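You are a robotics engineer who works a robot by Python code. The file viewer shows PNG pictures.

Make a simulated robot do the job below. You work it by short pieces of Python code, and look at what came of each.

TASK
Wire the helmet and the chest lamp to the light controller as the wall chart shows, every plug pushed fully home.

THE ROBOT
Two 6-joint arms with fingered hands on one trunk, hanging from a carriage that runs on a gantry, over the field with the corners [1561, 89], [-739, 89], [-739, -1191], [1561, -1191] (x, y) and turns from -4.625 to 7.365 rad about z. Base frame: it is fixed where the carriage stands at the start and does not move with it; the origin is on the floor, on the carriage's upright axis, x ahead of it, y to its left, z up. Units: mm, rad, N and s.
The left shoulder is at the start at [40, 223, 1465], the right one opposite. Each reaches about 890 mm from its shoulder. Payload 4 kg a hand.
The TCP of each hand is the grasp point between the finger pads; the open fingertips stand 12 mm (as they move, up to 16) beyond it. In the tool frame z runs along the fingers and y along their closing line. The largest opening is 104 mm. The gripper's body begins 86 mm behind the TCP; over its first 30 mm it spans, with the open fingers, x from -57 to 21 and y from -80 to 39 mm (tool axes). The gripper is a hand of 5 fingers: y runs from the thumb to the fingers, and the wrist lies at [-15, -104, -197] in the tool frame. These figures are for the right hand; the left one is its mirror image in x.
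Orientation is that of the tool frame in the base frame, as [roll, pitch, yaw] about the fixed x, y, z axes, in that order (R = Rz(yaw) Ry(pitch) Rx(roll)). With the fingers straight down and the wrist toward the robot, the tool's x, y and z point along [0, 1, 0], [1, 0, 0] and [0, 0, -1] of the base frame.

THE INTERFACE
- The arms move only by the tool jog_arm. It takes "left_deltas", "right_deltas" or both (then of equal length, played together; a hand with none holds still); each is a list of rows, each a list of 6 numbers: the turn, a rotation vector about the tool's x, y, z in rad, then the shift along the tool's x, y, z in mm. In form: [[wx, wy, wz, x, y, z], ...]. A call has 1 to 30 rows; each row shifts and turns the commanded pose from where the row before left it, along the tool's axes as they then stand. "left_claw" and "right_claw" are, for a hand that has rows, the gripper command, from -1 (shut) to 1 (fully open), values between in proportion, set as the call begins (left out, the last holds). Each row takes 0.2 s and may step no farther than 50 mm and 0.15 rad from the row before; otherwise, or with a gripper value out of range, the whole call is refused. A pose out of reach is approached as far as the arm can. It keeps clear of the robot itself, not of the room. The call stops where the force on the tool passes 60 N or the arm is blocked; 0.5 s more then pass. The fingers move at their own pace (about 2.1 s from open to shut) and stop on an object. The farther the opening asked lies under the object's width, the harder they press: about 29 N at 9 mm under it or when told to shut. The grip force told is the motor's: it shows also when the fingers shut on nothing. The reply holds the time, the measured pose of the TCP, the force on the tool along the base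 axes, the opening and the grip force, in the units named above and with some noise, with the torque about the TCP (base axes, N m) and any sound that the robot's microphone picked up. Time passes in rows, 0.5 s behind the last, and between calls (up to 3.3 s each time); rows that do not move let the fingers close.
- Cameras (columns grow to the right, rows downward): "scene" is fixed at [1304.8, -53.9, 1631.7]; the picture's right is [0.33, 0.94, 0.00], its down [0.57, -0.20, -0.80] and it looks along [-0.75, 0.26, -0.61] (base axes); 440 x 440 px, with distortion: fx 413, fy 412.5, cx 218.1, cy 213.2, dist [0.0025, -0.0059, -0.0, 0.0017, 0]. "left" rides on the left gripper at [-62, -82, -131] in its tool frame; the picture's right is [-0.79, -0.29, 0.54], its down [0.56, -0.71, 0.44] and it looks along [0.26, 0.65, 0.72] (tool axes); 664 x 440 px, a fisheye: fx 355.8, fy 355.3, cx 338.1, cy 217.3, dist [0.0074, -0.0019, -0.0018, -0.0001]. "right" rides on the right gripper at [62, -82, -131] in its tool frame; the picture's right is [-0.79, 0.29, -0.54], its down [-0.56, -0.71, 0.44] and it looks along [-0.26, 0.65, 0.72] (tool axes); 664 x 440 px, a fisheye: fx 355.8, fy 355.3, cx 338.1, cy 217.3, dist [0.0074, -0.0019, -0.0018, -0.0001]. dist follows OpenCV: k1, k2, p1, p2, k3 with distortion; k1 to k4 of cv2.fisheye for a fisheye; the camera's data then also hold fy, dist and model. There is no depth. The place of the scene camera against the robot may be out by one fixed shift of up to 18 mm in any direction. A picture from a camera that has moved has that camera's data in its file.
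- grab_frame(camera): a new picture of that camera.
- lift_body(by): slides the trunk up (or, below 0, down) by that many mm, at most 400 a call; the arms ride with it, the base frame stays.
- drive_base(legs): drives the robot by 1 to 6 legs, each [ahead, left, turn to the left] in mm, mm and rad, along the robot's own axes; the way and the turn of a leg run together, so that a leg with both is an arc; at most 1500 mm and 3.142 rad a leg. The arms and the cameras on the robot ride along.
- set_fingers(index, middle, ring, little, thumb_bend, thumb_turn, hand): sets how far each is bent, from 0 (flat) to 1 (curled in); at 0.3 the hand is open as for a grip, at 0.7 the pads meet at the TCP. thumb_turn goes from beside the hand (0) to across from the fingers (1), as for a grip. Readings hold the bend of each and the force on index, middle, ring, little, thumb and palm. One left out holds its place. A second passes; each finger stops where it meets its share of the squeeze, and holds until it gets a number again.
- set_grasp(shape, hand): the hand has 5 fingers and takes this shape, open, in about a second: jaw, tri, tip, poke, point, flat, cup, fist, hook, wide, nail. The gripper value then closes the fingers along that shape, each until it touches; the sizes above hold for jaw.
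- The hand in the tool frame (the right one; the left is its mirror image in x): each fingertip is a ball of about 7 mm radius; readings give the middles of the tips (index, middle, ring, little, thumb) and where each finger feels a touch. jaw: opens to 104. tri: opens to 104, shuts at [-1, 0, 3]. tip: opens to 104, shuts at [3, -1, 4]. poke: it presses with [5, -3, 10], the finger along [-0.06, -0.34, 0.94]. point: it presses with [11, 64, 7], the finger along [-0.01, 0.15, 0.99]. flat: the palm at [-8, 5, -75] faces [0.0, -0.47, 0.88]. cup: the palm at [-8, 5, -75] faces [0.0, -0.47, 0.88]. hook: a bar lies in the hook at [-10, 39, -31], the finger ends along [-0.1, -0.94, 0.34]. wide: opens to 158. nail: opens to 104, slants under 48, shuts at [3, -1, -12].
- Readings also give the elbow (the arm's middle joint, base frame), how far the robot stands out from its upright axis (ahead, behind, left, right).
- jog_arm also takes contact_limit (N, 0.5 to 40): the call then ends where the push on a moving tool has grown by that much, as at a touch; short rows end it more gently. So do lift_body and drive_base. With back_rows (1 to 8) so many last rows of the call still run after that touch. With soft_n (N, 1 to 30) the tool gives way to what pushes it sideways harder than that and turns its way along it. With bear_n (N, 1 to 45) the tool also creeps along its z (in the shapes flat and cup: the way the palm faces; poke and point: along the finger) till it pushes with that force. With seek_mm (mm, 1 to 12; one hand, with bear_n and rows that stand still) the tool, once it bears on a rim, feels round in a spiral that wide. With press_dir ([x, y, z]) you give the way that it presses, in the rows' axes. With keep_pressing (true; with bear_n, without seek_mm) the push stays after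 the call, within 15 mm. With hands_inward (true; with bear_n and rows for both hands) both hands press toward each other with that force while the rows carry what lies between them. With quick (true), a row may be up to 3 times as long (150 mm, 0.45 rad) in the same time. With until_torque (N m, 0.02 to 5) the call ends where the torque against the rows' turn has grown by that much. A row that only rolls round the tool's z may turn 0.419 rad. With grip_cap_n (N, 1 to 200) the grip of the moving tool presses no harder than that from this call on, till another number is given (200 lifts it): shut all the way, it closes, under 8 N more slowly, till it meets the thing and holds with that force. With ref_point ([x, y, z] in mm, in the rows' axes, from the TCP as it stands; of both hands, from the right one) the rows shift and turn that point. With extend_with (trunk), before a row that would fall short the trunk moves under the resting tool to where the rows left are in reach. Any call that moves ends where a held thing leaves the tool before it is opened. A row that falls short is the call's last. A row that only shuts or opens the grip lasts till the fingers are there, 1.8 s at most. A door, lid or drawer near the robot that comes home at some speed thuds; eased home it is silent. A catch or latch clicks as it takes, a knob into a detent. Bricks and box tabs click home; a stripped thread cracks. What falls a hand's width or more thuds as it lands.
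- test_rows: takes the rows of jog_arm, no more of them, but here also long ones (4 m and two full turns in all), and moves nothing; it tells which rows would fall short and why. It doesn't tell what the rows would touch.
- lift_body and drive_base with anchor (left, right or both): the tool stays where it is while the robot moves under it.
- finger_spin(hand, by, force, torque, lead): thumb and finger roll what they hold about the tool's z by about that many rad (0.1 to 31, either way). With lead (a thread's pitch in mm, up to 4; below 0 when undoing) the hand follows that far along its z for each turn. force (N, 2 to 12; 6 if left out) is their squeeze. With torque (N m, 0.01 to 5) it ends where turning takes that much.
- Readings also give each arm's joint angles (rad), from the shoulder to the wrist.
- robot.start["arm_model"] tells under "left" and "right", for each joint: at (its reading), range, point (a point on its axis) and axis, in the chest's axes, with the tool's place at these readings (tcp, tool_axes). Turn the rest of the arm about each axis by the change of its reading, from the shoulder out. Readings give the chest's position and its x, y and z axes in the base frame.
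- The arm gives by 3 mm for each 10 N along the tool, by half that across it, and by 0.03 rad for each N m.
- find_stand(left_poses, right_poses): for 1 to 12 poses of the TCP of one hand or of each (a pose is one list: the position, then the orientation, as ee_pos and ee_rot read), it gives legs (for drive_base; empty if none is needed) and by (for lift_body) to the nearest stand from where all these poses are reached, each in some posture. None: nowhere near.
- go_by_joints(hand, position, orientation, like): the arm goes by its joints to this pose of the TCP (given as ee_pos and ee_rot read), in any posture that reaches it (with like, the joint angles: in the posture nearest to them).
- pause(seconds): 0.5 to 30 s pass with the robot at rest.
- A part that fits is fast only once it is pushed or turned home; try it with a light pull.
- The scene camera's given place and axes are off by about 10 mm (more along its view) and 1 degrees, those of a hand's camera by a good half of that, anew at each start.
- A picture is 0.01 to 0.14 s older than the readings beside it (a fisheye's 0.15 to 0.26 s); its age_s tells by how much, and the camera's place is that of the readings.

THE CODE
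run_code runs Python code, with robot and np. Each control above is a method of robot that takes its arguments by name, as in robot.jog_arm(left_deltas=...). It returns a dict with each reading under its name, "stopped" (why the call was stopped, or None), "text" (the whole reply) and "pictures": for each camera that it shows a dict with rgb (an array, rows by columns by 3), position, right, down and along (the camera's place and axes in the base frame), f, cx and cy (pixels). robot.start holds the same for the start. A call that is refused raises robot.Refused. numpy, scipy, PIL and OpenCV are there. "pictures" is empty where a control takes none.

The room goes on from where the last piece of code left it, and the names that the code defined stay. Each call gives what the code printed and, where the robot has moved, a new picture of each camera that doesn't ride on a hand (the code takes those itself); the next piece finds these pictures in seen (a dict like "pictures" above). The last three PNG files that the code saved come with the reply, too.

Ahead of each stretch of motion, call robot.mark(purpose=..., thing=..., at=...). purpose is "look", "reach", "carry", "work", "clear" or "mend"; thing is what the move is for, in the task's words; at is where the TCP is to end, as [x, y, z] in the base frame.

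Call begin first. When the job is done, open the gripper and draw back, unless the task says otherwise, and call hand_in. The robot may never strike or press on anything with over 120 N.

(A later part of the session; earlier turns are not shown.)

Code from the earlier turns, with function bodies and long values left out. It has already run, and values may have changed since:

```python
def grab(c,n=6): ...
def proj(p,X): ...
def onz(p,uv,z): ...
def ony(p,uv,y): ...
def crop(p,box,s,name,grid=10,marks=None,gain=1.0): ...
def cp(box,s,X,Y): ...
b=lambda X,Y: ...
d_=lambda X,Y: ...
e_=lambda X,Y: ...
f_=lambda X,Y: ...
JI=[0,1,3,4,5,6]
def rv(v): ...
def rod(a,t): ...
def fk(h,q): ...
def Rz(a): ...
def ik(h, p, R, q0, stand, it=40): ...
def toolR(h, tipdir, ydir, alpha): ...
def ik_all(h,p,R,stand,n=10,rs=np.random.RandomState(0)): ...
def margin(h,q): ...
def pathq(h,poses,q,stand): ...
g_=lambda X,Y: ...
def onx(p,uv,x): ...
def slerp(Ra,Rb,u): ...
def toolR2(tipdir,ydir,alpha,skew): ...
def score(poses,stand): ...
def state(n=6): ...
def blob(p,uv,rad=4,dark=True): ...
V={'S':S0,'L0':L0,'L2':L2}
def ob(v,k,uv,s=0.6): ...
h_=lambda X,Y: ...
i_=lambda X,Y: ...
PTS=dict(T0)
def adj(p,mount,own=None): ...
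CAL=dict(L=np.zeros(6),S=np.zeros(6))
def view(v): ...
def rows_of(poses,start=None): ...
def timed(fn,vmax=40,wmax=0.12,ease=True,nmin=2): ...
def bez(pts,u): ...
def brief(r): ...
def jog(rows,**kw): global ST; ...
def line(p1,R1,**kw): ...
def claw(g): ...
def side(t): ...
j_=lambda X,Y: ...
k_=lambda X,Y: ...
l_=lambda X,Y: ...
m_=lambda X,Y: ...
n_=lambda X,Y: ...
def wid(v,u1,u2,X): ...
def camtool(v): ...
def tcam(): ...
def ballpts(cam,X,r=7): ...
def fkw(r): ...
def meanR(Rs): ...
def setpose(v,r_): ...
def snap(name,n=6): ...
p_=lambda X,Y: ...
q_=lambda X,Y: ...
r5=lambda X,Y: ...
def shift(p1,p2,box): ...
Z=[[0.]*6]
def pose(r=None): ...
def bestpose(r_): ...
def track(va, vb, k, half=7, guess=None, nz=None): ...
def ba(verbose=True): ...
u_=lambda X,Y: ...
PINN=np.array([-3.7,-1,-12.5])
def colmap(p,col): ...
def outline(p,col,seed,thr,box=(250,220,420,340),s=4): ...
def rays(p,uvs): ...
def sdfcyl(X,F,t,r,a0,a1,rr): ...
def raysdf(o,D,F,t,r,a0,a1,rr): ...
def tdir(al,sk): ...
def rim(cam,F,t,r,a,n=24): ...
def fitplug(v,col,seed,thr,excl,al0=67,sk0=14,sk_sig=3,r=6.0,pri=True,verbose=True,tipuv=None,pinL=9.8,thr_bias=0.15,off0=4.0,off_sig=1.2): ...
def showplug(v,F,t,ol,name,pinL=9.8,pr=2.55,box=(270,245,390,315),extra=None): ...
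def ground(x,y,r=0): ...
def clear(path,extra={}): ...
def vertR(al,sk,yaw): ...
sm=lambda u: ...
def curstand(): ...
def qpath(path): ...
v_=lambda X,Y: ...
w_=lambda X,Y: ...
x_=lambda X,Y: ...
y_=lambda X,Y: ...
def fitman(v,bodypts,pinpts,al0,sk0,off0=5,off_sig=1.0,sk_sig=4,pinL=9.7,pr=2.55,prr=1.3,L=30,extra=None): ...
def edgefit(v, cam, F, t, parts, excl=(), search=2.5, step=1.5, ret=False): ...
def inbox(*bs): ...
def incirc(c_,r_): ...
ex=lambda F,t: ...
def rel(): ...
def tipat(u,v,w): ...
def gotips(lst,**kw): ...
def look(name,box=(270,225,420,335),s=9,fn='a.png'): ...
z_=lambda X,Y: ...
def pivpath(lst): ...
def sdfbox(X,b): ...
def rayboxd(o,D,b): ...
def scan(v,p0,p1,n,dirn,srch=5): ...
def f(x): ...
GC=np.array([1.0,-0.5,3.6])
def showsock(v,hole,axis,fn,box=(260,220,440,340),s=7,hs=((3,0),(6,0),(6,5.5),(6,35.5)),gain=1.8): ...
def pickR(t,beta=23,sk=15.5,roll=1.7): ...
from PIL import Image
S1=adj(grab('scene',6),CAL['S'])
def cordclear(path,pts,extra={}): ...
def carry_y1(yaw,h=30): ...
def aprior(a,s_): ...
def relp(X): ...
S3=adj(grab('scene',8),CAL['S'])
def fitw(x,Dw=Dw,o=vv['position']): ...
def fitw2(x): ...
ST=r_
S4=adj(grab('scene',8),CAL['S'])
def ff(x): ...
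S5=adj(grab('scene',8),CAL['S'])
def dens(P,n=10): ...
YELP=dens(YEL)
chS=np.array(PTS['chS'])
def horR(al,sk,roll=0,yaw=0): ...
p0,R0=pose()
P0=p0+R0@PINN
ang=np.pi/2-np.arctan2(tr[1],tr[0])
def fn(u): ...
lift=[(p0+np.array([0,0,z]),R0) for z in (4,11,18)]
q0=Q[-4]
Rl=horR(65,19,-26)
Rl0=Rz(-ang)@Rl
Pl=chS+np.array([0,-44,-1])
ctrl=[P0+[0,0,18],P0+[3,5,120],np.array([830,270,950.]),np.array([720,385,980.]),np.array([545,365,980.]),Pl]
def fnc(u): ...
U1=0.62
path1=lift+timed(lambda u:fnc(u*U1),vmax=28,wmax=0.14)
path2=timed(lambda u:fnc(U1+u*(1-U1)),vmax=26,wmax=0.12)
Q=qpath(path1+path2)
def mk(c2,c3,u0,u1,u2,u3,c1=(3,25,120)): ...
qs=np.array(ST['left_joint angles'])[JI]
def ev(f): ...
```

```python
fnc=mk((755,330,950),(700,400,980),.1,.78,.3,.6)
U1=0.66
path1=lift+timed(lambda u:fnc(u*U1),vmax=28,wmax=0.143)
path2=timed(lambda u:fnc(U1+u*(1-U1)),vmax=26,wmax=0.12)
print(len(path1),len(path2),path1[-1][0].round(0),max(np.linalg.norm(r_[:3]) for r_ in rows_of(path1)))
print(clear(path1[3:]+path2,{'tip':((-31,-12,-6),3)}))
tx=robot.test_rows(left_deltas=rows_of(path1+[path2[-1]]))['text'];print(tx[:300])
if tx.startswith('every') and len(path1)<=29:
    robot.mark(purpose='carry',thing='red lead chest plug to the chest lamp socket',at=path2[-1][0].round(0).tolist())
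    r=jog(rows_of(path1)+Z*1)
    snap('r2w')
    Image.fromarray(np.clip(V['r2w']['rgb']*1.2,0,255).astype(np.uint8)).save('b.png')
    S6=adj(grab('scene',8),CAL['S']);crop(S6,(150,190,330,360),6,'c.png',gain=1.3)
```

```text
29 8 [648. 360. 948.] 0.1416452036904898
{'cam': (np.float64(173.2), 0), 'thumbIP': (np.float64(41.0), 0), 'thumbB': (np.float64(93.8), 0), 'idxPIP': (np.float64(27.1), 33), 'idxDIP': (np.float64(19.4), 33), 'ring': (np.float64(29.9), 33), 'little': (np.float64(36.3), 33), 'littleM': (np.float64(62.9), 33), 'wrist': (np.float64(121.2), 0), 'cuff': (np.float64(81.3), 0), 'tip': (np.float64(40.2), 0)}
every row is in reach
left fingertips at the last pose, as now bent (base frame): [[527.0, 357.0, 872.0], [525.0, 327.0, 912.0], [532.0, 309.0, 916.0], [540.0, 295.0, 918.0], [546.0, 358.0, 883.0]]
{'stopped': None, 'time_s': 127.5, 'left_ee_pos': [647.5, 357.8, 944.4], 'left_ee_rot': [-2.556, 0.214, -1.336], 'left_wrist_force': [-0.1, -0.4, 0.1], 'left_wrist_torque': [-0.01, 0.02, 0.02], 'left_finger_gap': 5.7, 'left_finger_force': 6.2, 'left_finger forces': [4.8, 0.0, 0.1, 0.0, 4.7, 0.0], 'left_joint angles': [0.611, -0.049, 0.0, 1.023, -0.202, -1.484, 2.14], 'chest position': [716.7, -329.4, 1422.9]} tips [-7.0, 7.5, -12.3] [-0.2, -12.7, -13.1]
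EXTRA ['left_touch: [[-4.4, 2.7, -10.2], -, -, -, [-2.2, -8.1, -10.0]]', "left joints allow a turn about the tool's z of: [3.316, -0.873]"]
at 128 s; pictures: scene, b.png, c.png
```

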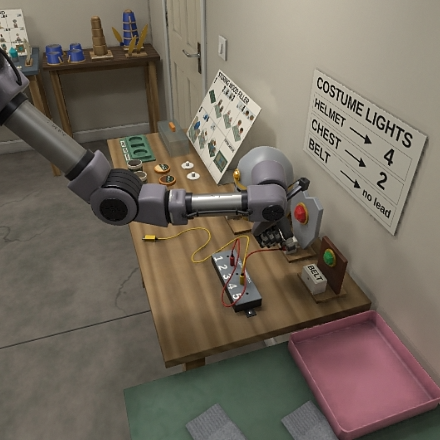

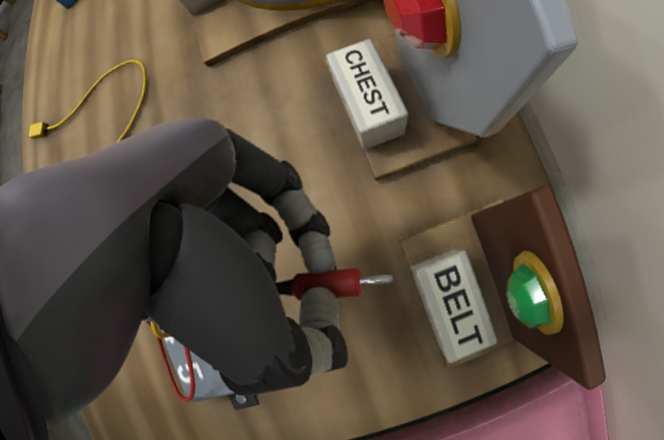

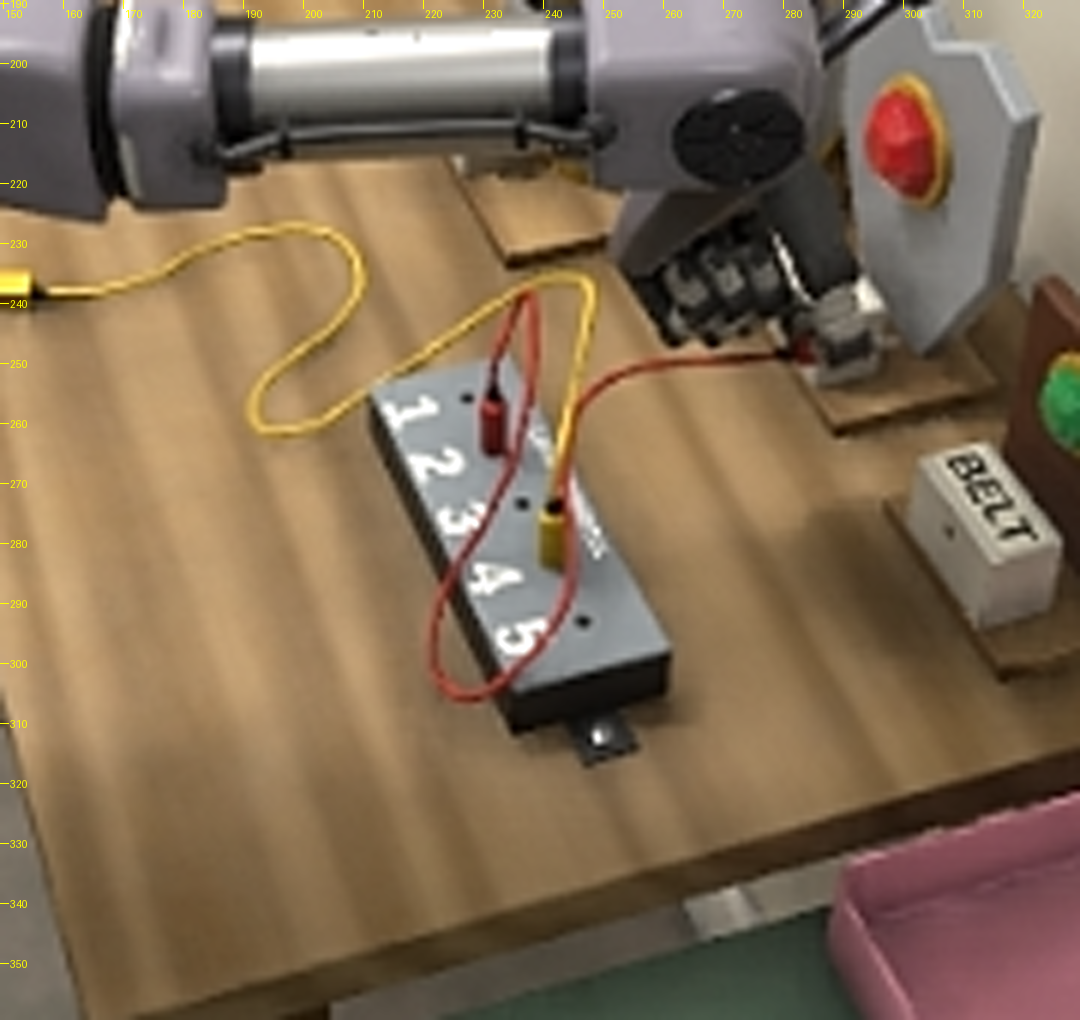

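```python
crop(V['r2w'],(270,245,410,315),10,'a.png',gain=1.5)
```

```text
at 128 s; pictures: a.png
```

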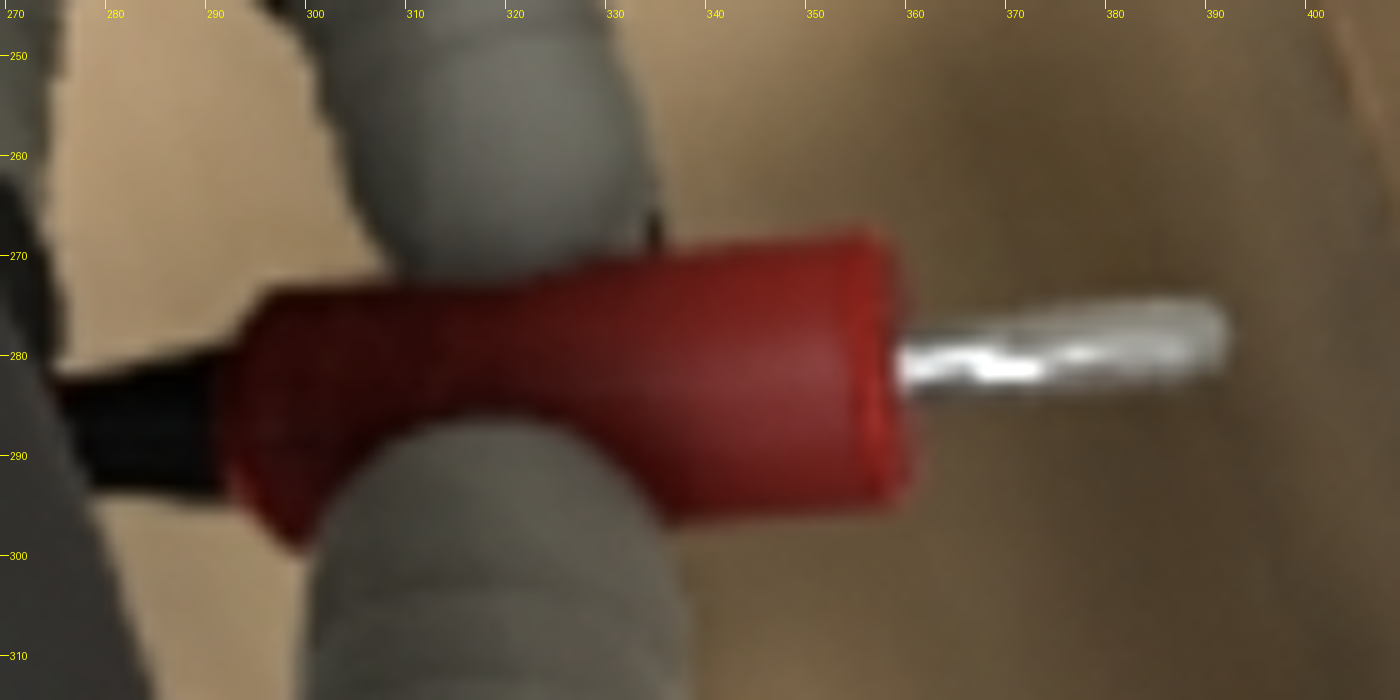

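```python
o_=(270,245)
bp=[cp(o_,10,*q) for q in [(290,288),(380,276),(690,246),(780,237),(860,228),(895,265),(913,460),(890,507),(780,520),(690,527),(298,555),(250,520),(215,420),(245,315)]]
pp=[cp(o_,10,*q) for q in [(960,324),(1060,307),(1170,298),(1228,335),(1170,380),(1060,394),(960,402)]]
F,t=fitman('r2w',bp,pp,78,20,off0=4,off_sig=1.5,pinL=14,pr=1.75,prr=1.3)
showplug('r2w',F,t,None,'a.png',pinL=14,pr=1.75,box=(270,245,400,315))
p,R=V['r2w']['pose'];print('dir',R@t)
ms=[]
for a in (70,80,90):
    t_=tdir(np.radians(a),np.radians(21));PVt=F-t*16
    ms+=list(proj(S6,[p+R@(PVt-t_*d) for d in (14,22,40,60)]))
crop(S6,(250,230,310,265),20,'b.png',gain=1.5,marks=ms,grid=5)
```

```text
r2w F [-16.47  -7.89  -3.04] al,sk [75.99 21.94] tip [-29.07 -12.97   0.35] bias -0.05 sd [0.51 0.86 1.61] [4.19 1.65] res [ 0.   0.2  0.1  0.1  0.1 -0.3 -0.5  0.   0.2  0.1  0.2 -0.1  0.1 -0.3 -0.2  0.1 -0.1  0.4 -0.1  0.1 -0. ] {'aI': -16.3, 'aT': -15.3, 'dI': 12.0, 'dT': 12.4, 'off': 6.0}
dir [0.22 0.96 0.19]
at 128 s; pictures: a.png, b.png
```

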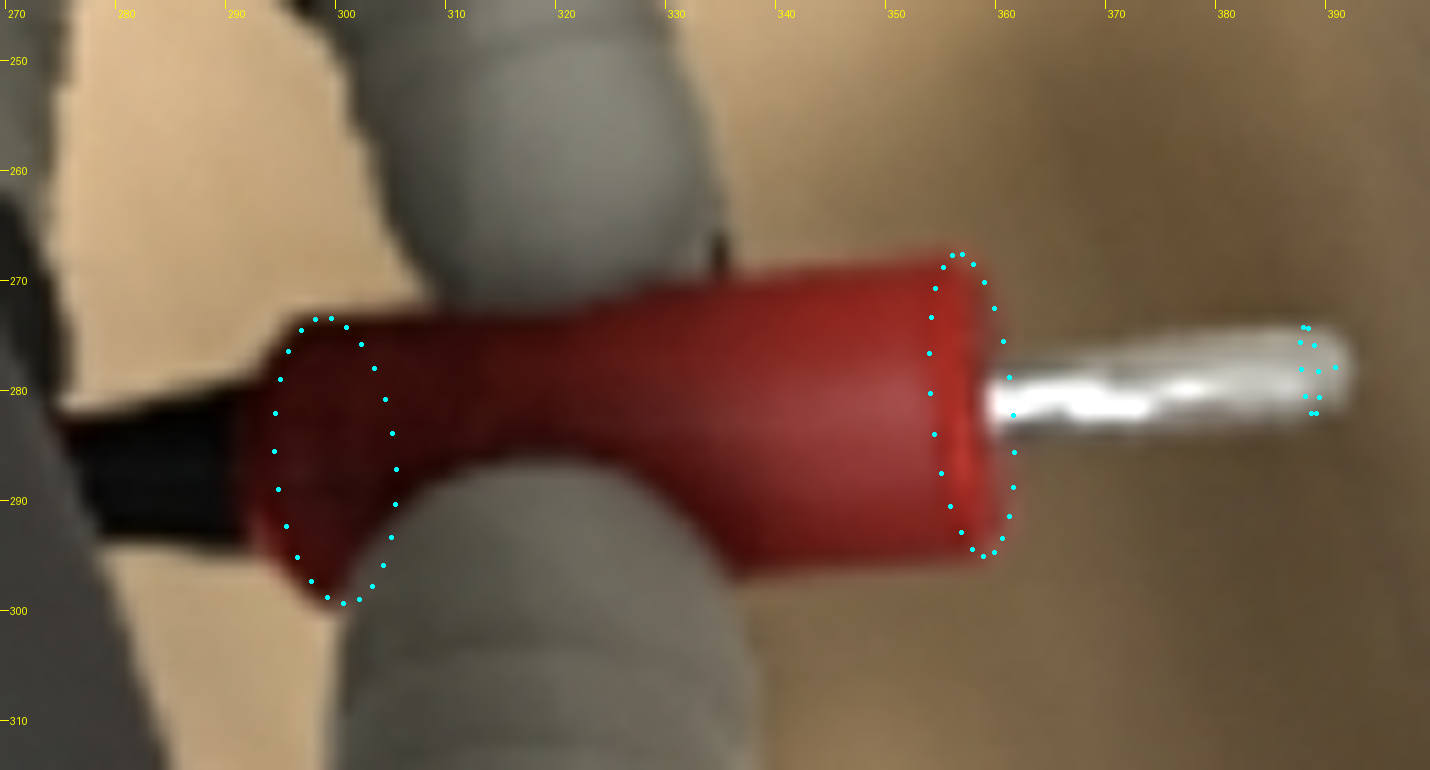

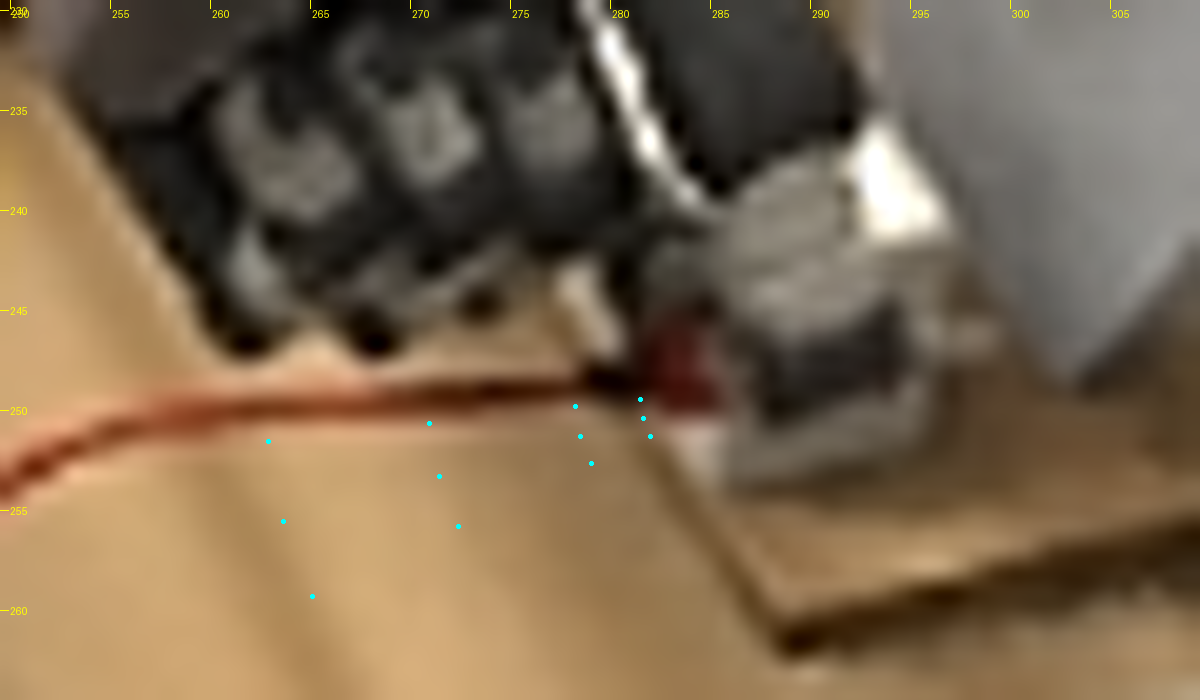

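```python
TIPg=np.array([-28.5,-12.5,1.5])
Rl2=horR(67,20,-26)
pl=chS+np.array([0,-13,0])-Rl2@TIPg
p0,R0=pose()
pts=[p0,p0+np.array([-55,8,0]),pl+np.array([8,3,45]),pl]
path2=timed(lambda u:(bez(pts,u),slerp(R0,Rl2,sm(min(1,u/.8)))),vmax=22,wmax=0.1)
print(len(path2),pl,pl+Rl2@np.array([-67,-95,-146.]));qpath(path2);print(clear(path2,{'tip':(tuple(TIPg),2)}));print(cordclear(path2,YELP))
robot.mark(purpose='carry',thing='red lead chest plug to the chest lamp socket',at=pl.round(0).tolist())
r=jog(rows_of(path2)+Z*2)
snap('r2look')
Image.fromarray(np.clip(V['r2look']['rgb']*1.2,0,255).astype(np.uint8)).save('b.png')
showsock('r2look',chS,(0,-1,0),'a.png',box=(280,235,450,325),s=8,hs=((2.2,0),),gain=1.4)
S7=adj(grab('scene',10),CAL['S']);crop(S7,(235,205,305,265),16,'c.png',gain=1.4,grid=5,marks=proj(S7,[chS]))
```

```text
8 [538.86 359.27 870.47] [ 523.24  390.09 1053.88]
margin 0.37 sv 0.25 n 8 [ 0.6   0.11  0.8  -0.09 -1.32  2.34] max dq [0.01 0.03 0.06 0.02 0.06 0.06]
{'cam': (np.float64(141.9), 7), 'thumbIP': (np.float64(59.3), 7), 'thumbB': (np.float64(109.6), 7), 'idxPIP': (np.float64(29.3), 7), 'idxDIP': (np.float64(21.5), 7), 'ring': (np.float64(33.6), 7), 'little': (np.float64(40.8), 7), 'littleM': (np.float64(67.8), 7), 'wrist': (np.float64(158.1), 7), 'cuff': (np.float64(133.3), 7), 'tip': (np.float64(38.8), 7)}
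{'cam': (np.float64(142.0), 7), 'thumbIP': (np.float64(70.1), 6), 'thumbB': (np.float64(61.7), 7), 'idxPIP': (np.float64(55.6), 4), 'idxDIP': (np.float64(62.9), 4), 'ring': (np.float64(19.8), 4), 'little': (np.float64(4.5), 4), 'littleM': (np.float64(0.7), 7), 'wrist': (np.float64(85.3), 7), 'cuff': (np.float64(41.7), 7)}
{'stopped': None, 'time_s': 129.6, 'left_ee_pos': [537.2, 359.5, 870.7], 'left_ee_rot': [-2.573, 0.181, -1.078], 'left_wrist_force': [0.0, -0.3, -0.7], 'left_wrist_torque': [0.01, -0.03, 0.0], 'left_finger_gap': 5.7, 'left_finger_force': 5.7, 'left_finger forces': [4.7, 0.0, 0.1, 0.0, 4.6, 0.0], 'left_joint angles': [0.604, 0.113, 0.0, 0.791, -0.087, -1.316, 2.332], 'chest position': [716.7, -329.5, 1422.9]} tips [-7.0, 7.5, -12.3] [-0.2, -12.7, -13.1]
EXTRA ['left_mean force: [-0.11, 0.25, -0.24]', 'left_touch: [[-4.4, 3.4, -9.6], -, -, -, [-1.9, -7.3, -9.6]]', 'right_mean force: [0.37, 0.34, 0.0]', "left joints allow a turn about the tool's z of: [1.745, -0.349]"]
at 130 s; pictures: scene, b.png, a.png, c.png
```

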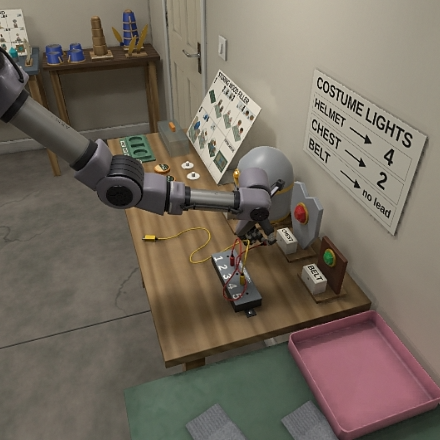

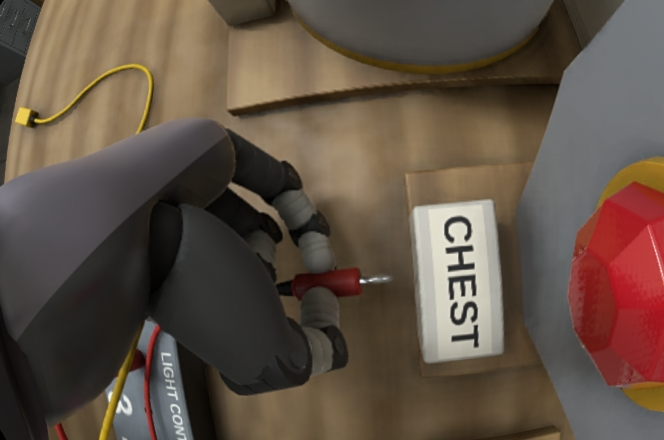

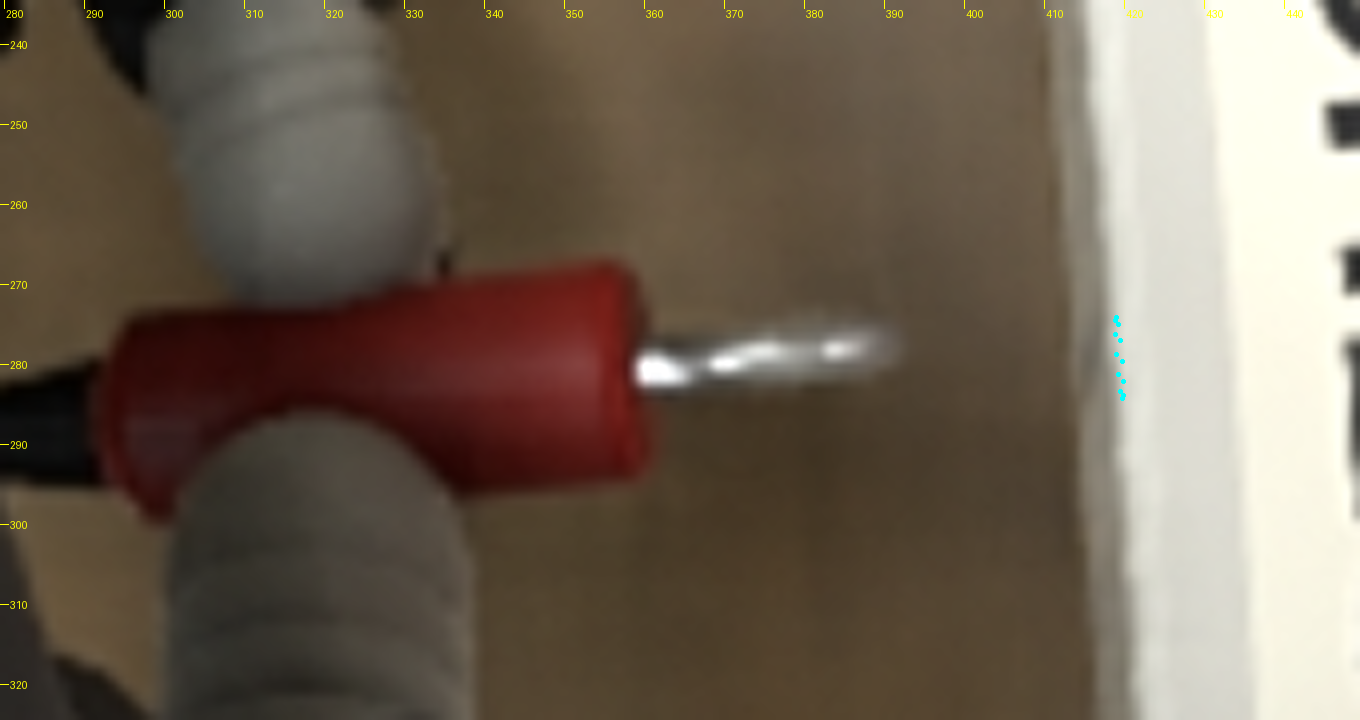

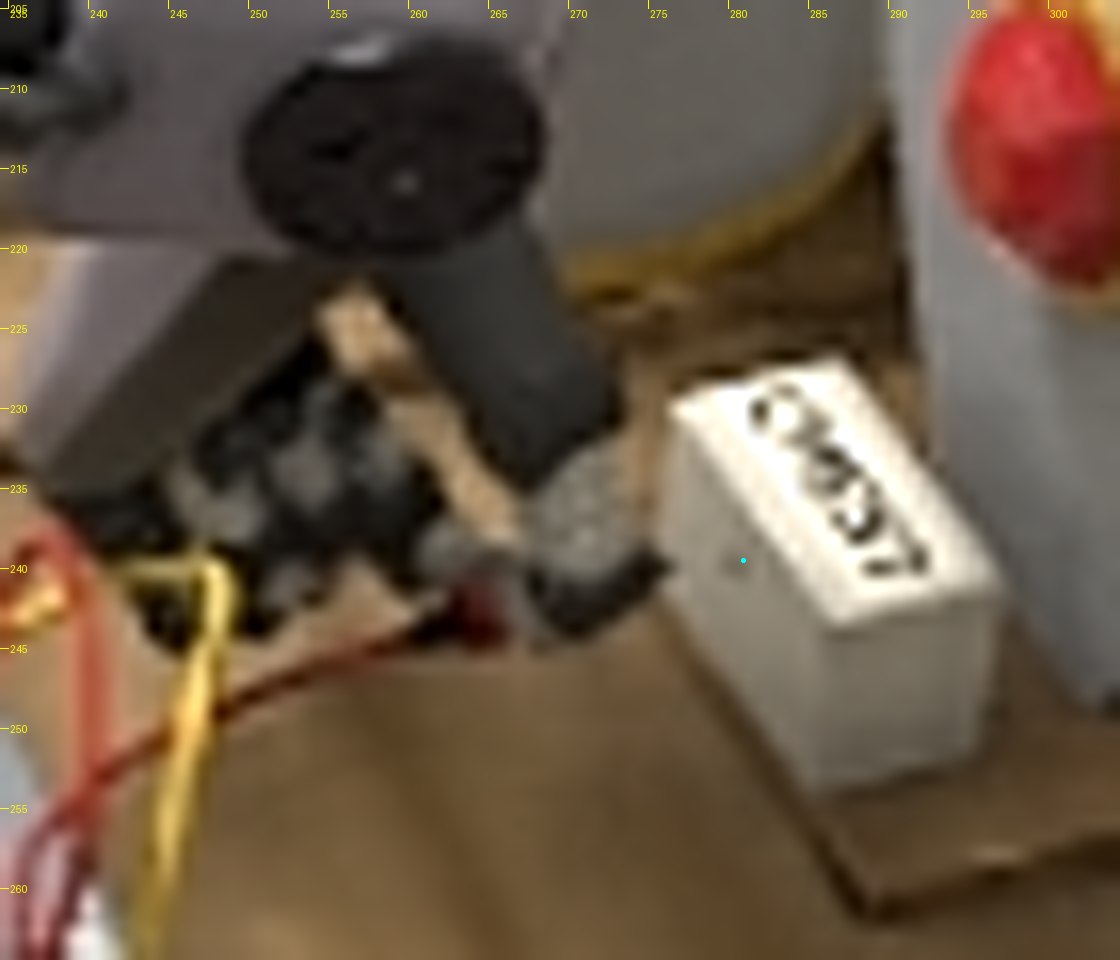

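```python
S7=adj(grab('scene',30),CAL['S'])
o_=(280,235)
bp=[cp(o_,8,*q) for q in [(150,313),(220,308),(450,278),(530,269),(605,260),(636,290),(654,430),(635,479),(550,488),(470,496),(160,524),(118,485),(90,410),(112,335)]]
pp=[cp(o_,8,*q) for q in [(700,338),(780,327),(860,317),(905,345),(860,381),(780,390),(700,397)]]
p,R=V['r2look']['pose']
ms=[]
for a in (64,70,76):
    F_,t_=fitman('r2look',bp,pp,a,20,off0=5,off_sig=1.5,pinL=14.3,pr=1.75,prr=1.3,extra=aprior(a,1))
    X=np.array([p+R@(F_+t_*d) for d in (14.3,10,-28,-34,-45,-60)]);print('  tip rel',X[0]-chS,'dir',R@t_,proj(S7,X).round(1).tolist());ms+=list(proj(S7,X))
crop(S7,(250,230,290,252),32,'a.png',gain=1.7,grid=2,marks=ms+list(proj(S7,[chS])))
crop(S7,(250,230,290,252),32,'b.png',gain=1.7,grid=2)
cam=view('r2look')
for uv in [(414.5,207),(423,362),(495,199),(504,353)]: print(onz(cam,uv,893))
```

```text
r2look F [-15.72  -5.94   0.56] al,sk [64.13 16.62] tip [-28.05  -9.62   6.79] bias 0.01 sd [0.33 0.44 0.74] [1.   0.64] res [-0.1 -0.1  0.3  0.3  0.4 -0.2 -0.1 -0.1 -0.  -0.   0.1 -0.4  0.4 -0.4 -0.2 -0.1 -0.   0.1  0.1  0.1  0. ] {'aI': -16.6, 'aT': -17.6, 'dI': 12.1, 'dT': 12.8, 'off': 6.4}
  tip rel [ -1.37 -11.55  -5.64] dir [-0.02  1.   -0.07] [[276.8, 241.6], [275.4, 241.9], [263.1, 244.2], [261.1, 244.6], [257.5, 245.3], [252.5, 246.2]]
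r2look F [-16.1   -6.81  -1.14] al,sk [70.14 19.27] tip [-28.8  -11.25   3.72] bias 0.03 sd [0.34 0.44 0.72] [1.   0.59] res [-0.  -0.1  0.3  0.3  0.4 -0.2 -0.2 -0.1 -0.1 -0.   0.2 -0.5  0.2 -0.3 -0.2 -0.1 -0.1  0.1  0.1  0.1  0. ] {'aI': -16.3, 'aT': -16.4, 'dI': 12.1, 'dT': 12.8, 'off': 6.4}
  tip rel [ -1.67 -11.58  -2.09] dir [-0.03  1.    0.04] [[276.8, 240.6], [275.4, 241.0], [263.0, 244.6], [261.1, 245.2], [257.4, 246.2], [252.4, 247.6]]
r2look F [-16.43  -7.7   -2.94] al,sk [75.95 21.65] tip [-29.32 -12.82   0.53] bias 0.03 sd [0.4  0.49 0.77] [0.98 0.57] res [-0.  -0.1  0.2  0.2  0.3 -0.2 -0.3 -0.1 -0.1 -0.   0.3 -0.3  0.2 -0.1 -0.3 -0.1 -0.1  0.4  0.   0.1 -0. ] {'aI': -16.2, 'aT': -15.3, 'dI': 12.0, 'dT': 12.5, 'off': 6.1}
  tip rel [ -1.97 -11.87   1.48] dir [-0.04  0.99  0.15] [[276.8, 239.6], [275.4, 240.1], [263.1, 244.9], [261.1, 245.6], [257.5, 247.0], [252.6, 248.9]]
[506.22 401.36 893.  ]
[568.96 400.16 893.  ]
[506.14 434.63 893.  ]
[569.31 434.13 893.  ]
at 130 s; pictures: a.png, b.png
```

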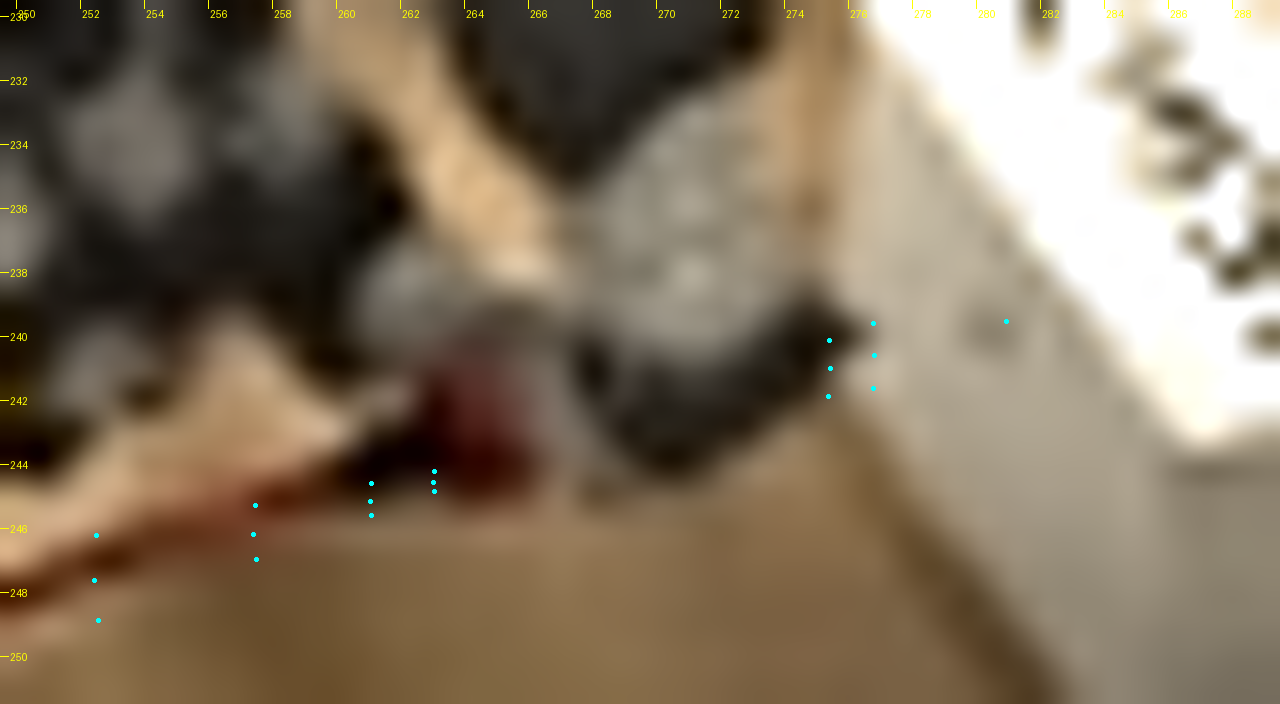

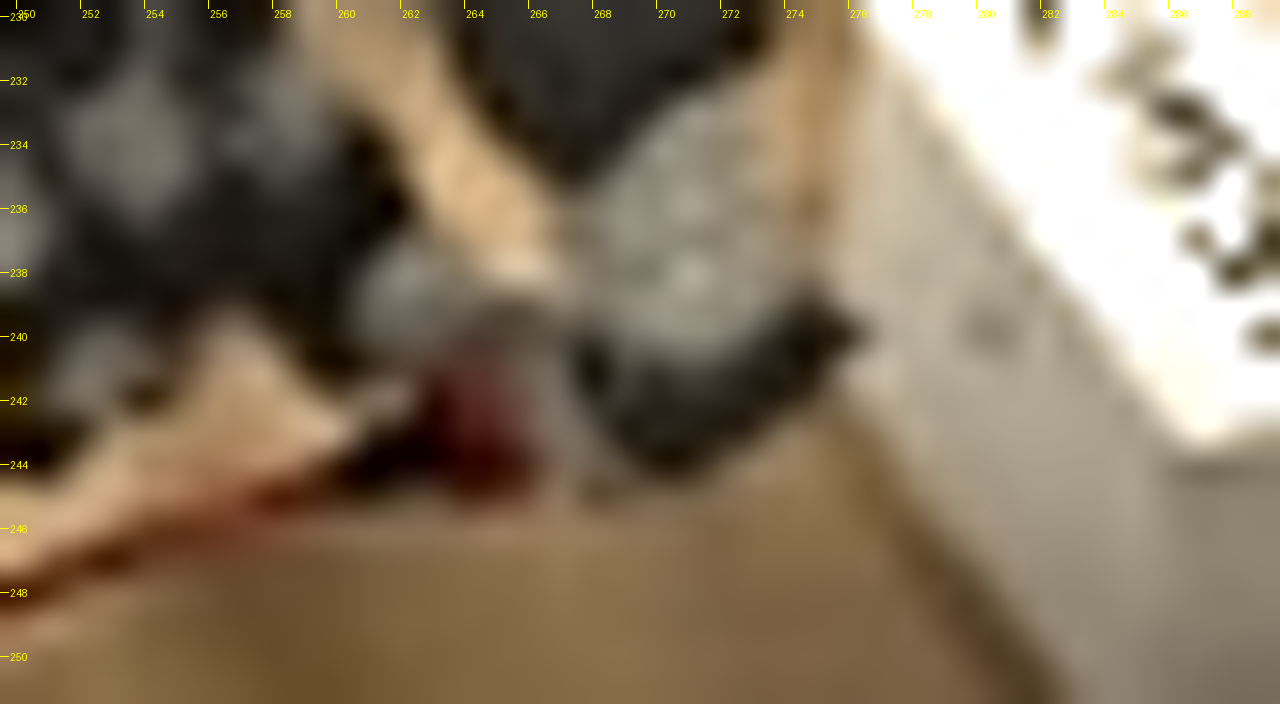

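```python
cam=view('r2look')
P=np.array(list(PTS.values()));uv=proj(cam,P)
ok=[(k,u.round(1)) for k,u,X in zip(PTS,uv,P) if 0<u[0]<664 and 0<u[1]<440 and (X-cam['position'])@cam['along']>0];print(ok)
crop(V['r2look'],(380,150,560,400),5,'a.png',gain=1.0,marks=uv)
crop(V['r2look'],(80,300,260,440),6,'b.png',gain=1.5,marks=uv)
crop(V['r2look'],(190,0,420,130),6,'c.png',gain=1.5,marks=uv)
```

```text
[('s1', array([132.4, 297.8])), ('s2', array([139.7, 355.5])), ('s3', array([149.7, 408.8])), ('cA', array([ 89.5, 258.3])), ('cB', array([166.4, 253.8])), ('r1tip', array([ 44.4, 299.4])), ('r1front', array([ 47.5, 307. ])), ('r1back', array([ 68.2, 311.9])), ('r1boot', array([ 72.4, 306.3])), ('y1tip', array([  6.5, 243.9])), ('y1front', array([  7.8, 249. ])), ('y1back', array([ 22.2, 248.5])), ('y1boot', array([ 25.5, 242.6])), ('chFL', array([415. , 202.5])), ('chFR', array([425.4, 357.4])), ('chBL', array([495.5, 192.9])), ('chBR', array([507.1, 349.6])), ('chFLb', array([410. , 211.4])), ('chFRb', array([420.7, 335.2])), ('chS', array([419.4, 279.2])), ('hebase', array([231.6, 110.3])), ('chbase', array([418.5, 376.6])), ('scrL', array([146.6, 237. ])), ('n1a', array([115.6, 302. ])), ('n1b', array([ 91.8, 285.3])), ('n1c', array([110.5, 285.8]))]
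at 130 s; pictures: a.png, b.png, c.png
```

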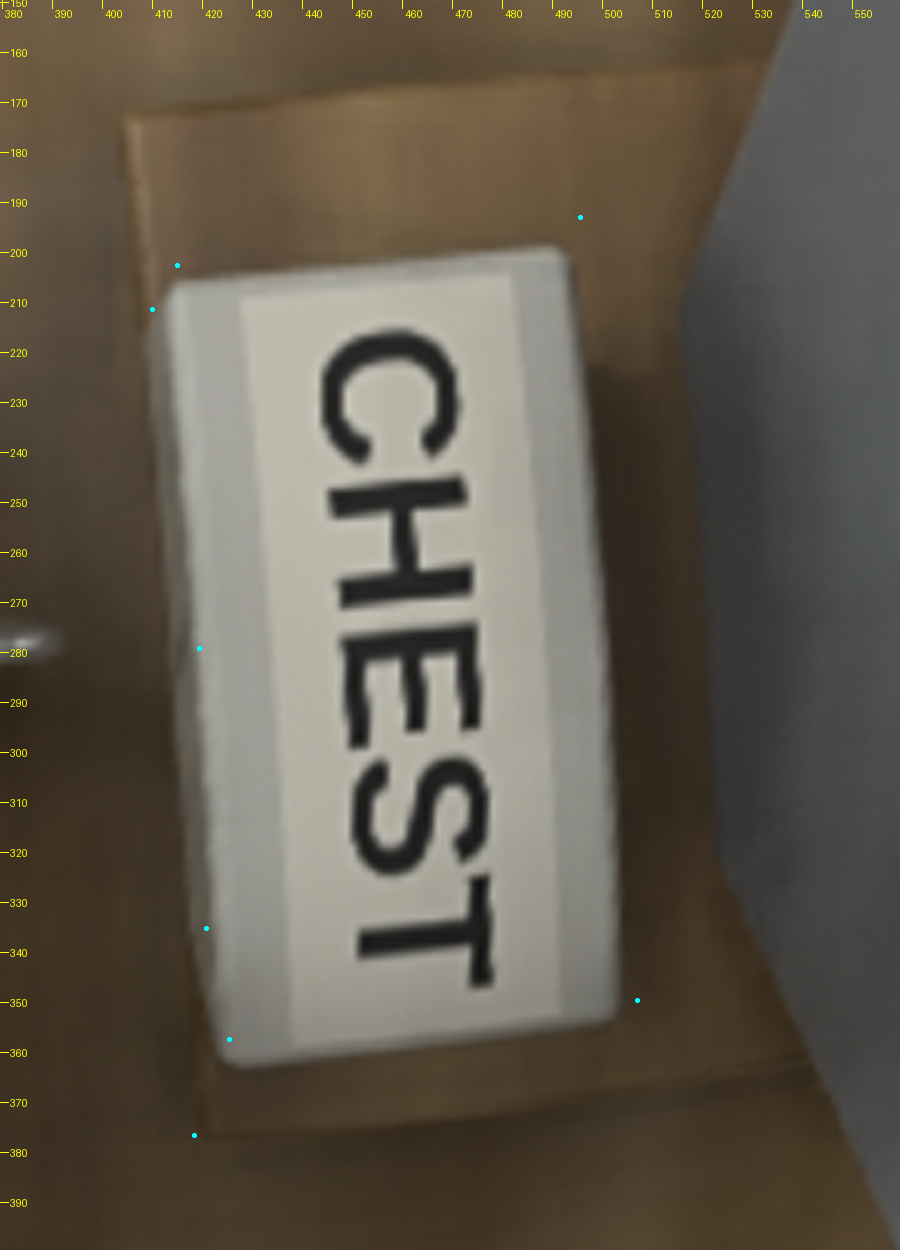

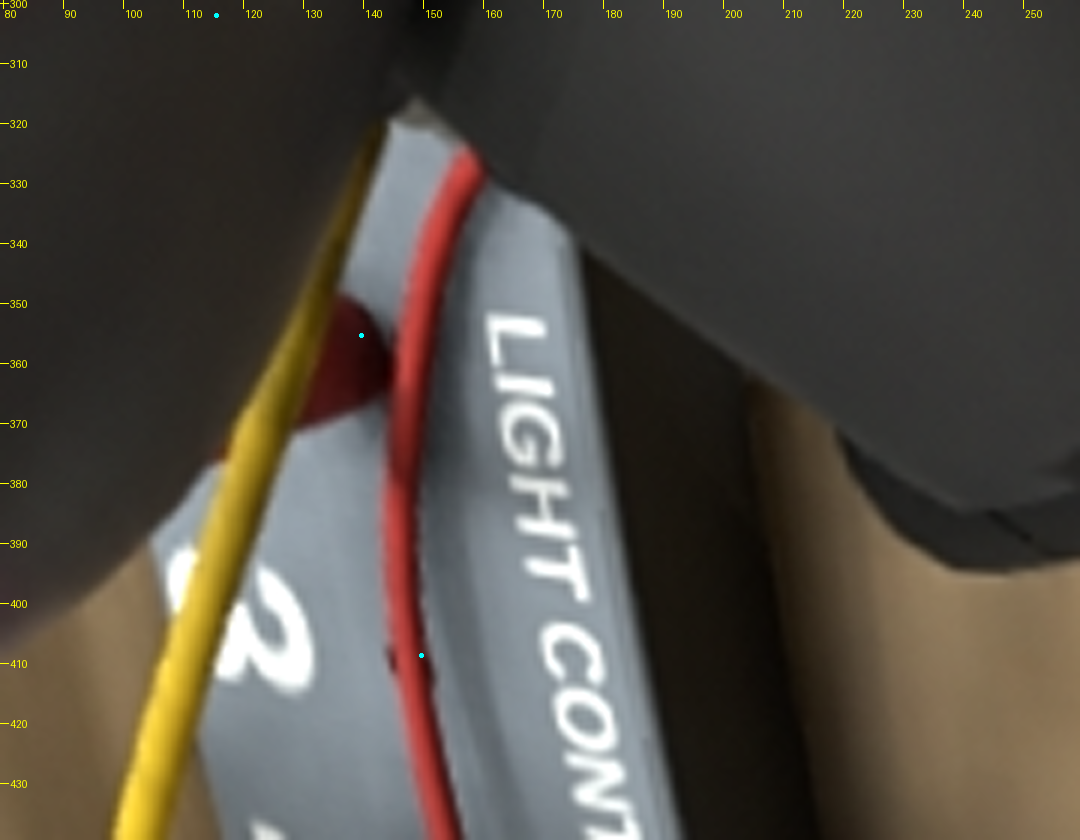

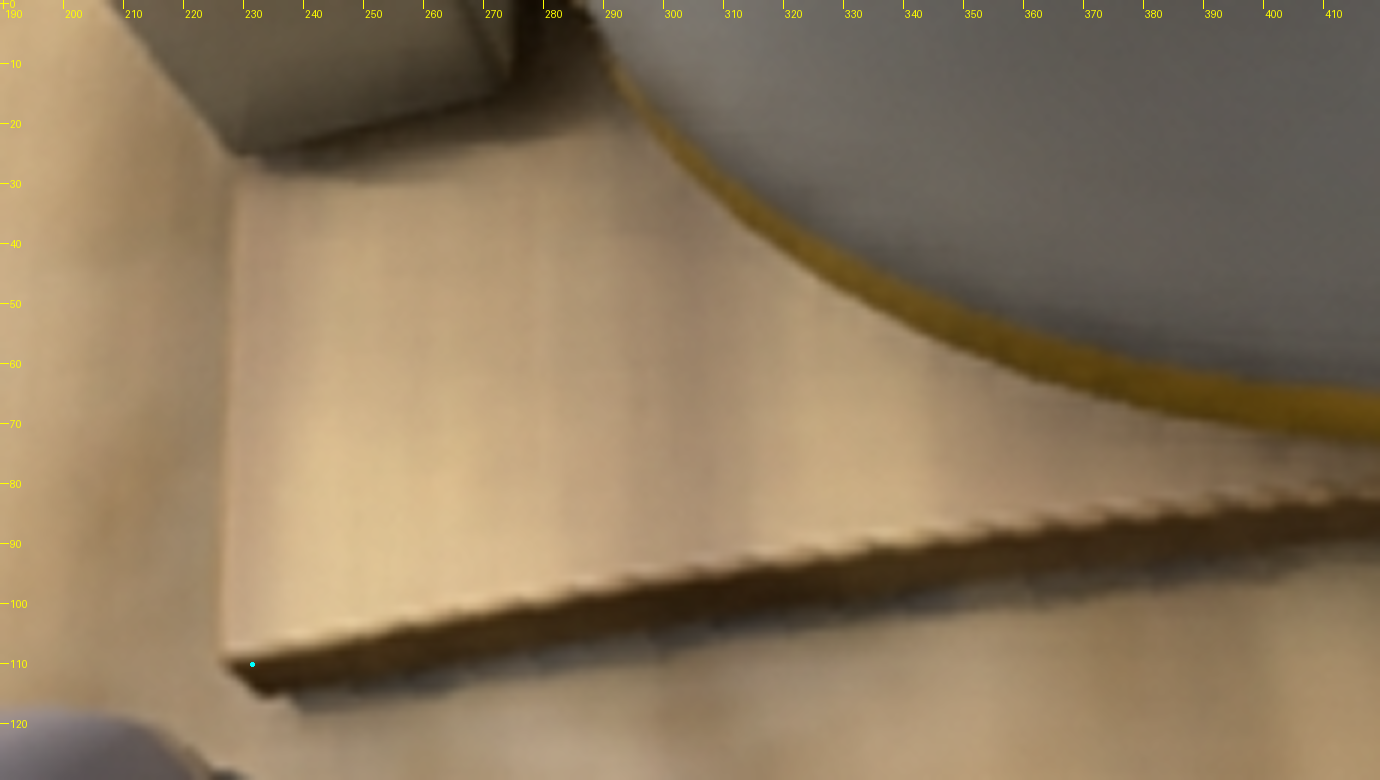

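```python
np.set_printoptions(linewidth=200)
for nm,S_ in (('S',V['S']),('S1',S1),('S3',S3),('S4',S4),('S5',S5),('S7',S7)):
    g=S_['rgb'].mean(2);print(nm,blob(S_,(280.7,239.6),2,True));print(g[237:243,274:284].round(0).astype(int))
crop(V['r2w'],(320,25,430,185),7,'a.png',gain=1.0,marks=proj(view('r2w'),P))
crop(V['r2w'],(395,235,515,375),7,'b.png',gain=1.0,marks=proj(view('r2w'),P))
```

```text
S (np.float64(280.88202337409706), np.float64(239.47878810395628))
[[ 71  55 103 122 122 122 122 126 157 157]
 [ 70  59  99 117 120 122 123 123 129 166]
 [ 59  68  99 113 117 121 107 112 124 139]
 [ 52  71 103 111 114 121  95  97 125 123]
 [ 53  60  90 110 112 117 117 112 123 123]
 [ 62  51  68  98 108 112 116 118 122 123]]
S1 (np.float64(280.94229702192007), np.float64(239.25096364501607))
[[ 87  68 111 128 129 127 126 128 168 181]
 [ 84  73 108 124 127 128 129 127 131 180]
 [ 66  88 107 120 123 127 110 115 126 143]
 [ 56  81 110 117 120 126 100 101 128 125]
 [ 56  64  98 116 119 123 122 117 127 127]
 [ 67  55  77 106 116 118 121 123 127 127]]
S3 (np.float64(280.9410590615448), np.float64(239.4224278542389))
[[ 86  67 114 132 133 131 130 132 170 180]
 [ 83  72 111 127 130 130 132 131 136 180]
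 [ 67  85 108 122 127 129 113 118 131 146]
 [ 57  83 112 120 125 128 102 103 132 130]
 [ 58  66 100 119 123 126 127 120 130 130]
 [ 69  57  79 109 119 121 125 128 130 131]]
S4 (np.float64(280.90750963079597), np.float64(239.32687425531378))
[[ 87  68 114 132 132 131 130 132 170 179]
 [ 85  73 112 128 130 132 133 132 135 182]
 [ 68  87 109 122 127 130 114 119 131 146]
 [ 59  83 114 121 125 130 102 104 132 129]
 [ 60  67 102 120 123 127 126 120 131 130]
 [ 69  58  79 110 120 122 126 127 131 130]]
S5 (np.float64(280.9199861684203), np.float64(239.36474427370126))
[[ 89  70 114 132 132 132 131 132 170 180]
 [ 86  75 111 128 131 132 133 131 136 181]
 [ 69  87 110 123 127 131 115 119 132 147]
 [ 58  83 114 122 125 130 103 104 132 129]
 [ 59  67 101 119 123 127 127 121 132 130]
 [ 70  58  79 110 120 122 125 129 131 131]]
S7 (np.float64(281.54644730628326), np.float64(238.79140065981525))
[[ 77  77  99 107 105 103 100  95 152 174]
 [ 74  71 101 104 100 102 102  95  98 162]
 [ 53  38  83 102 102 103  89  90  93 106]
 [ 21  13  31  86 100 100  80  79  99  89]
 [ 18  19  76 106  99  98  97  92  98  91]
 [ 21  41  69  95  95  93  95  96  96  95]]
at 130 s; pictures: a.png, b.png
```

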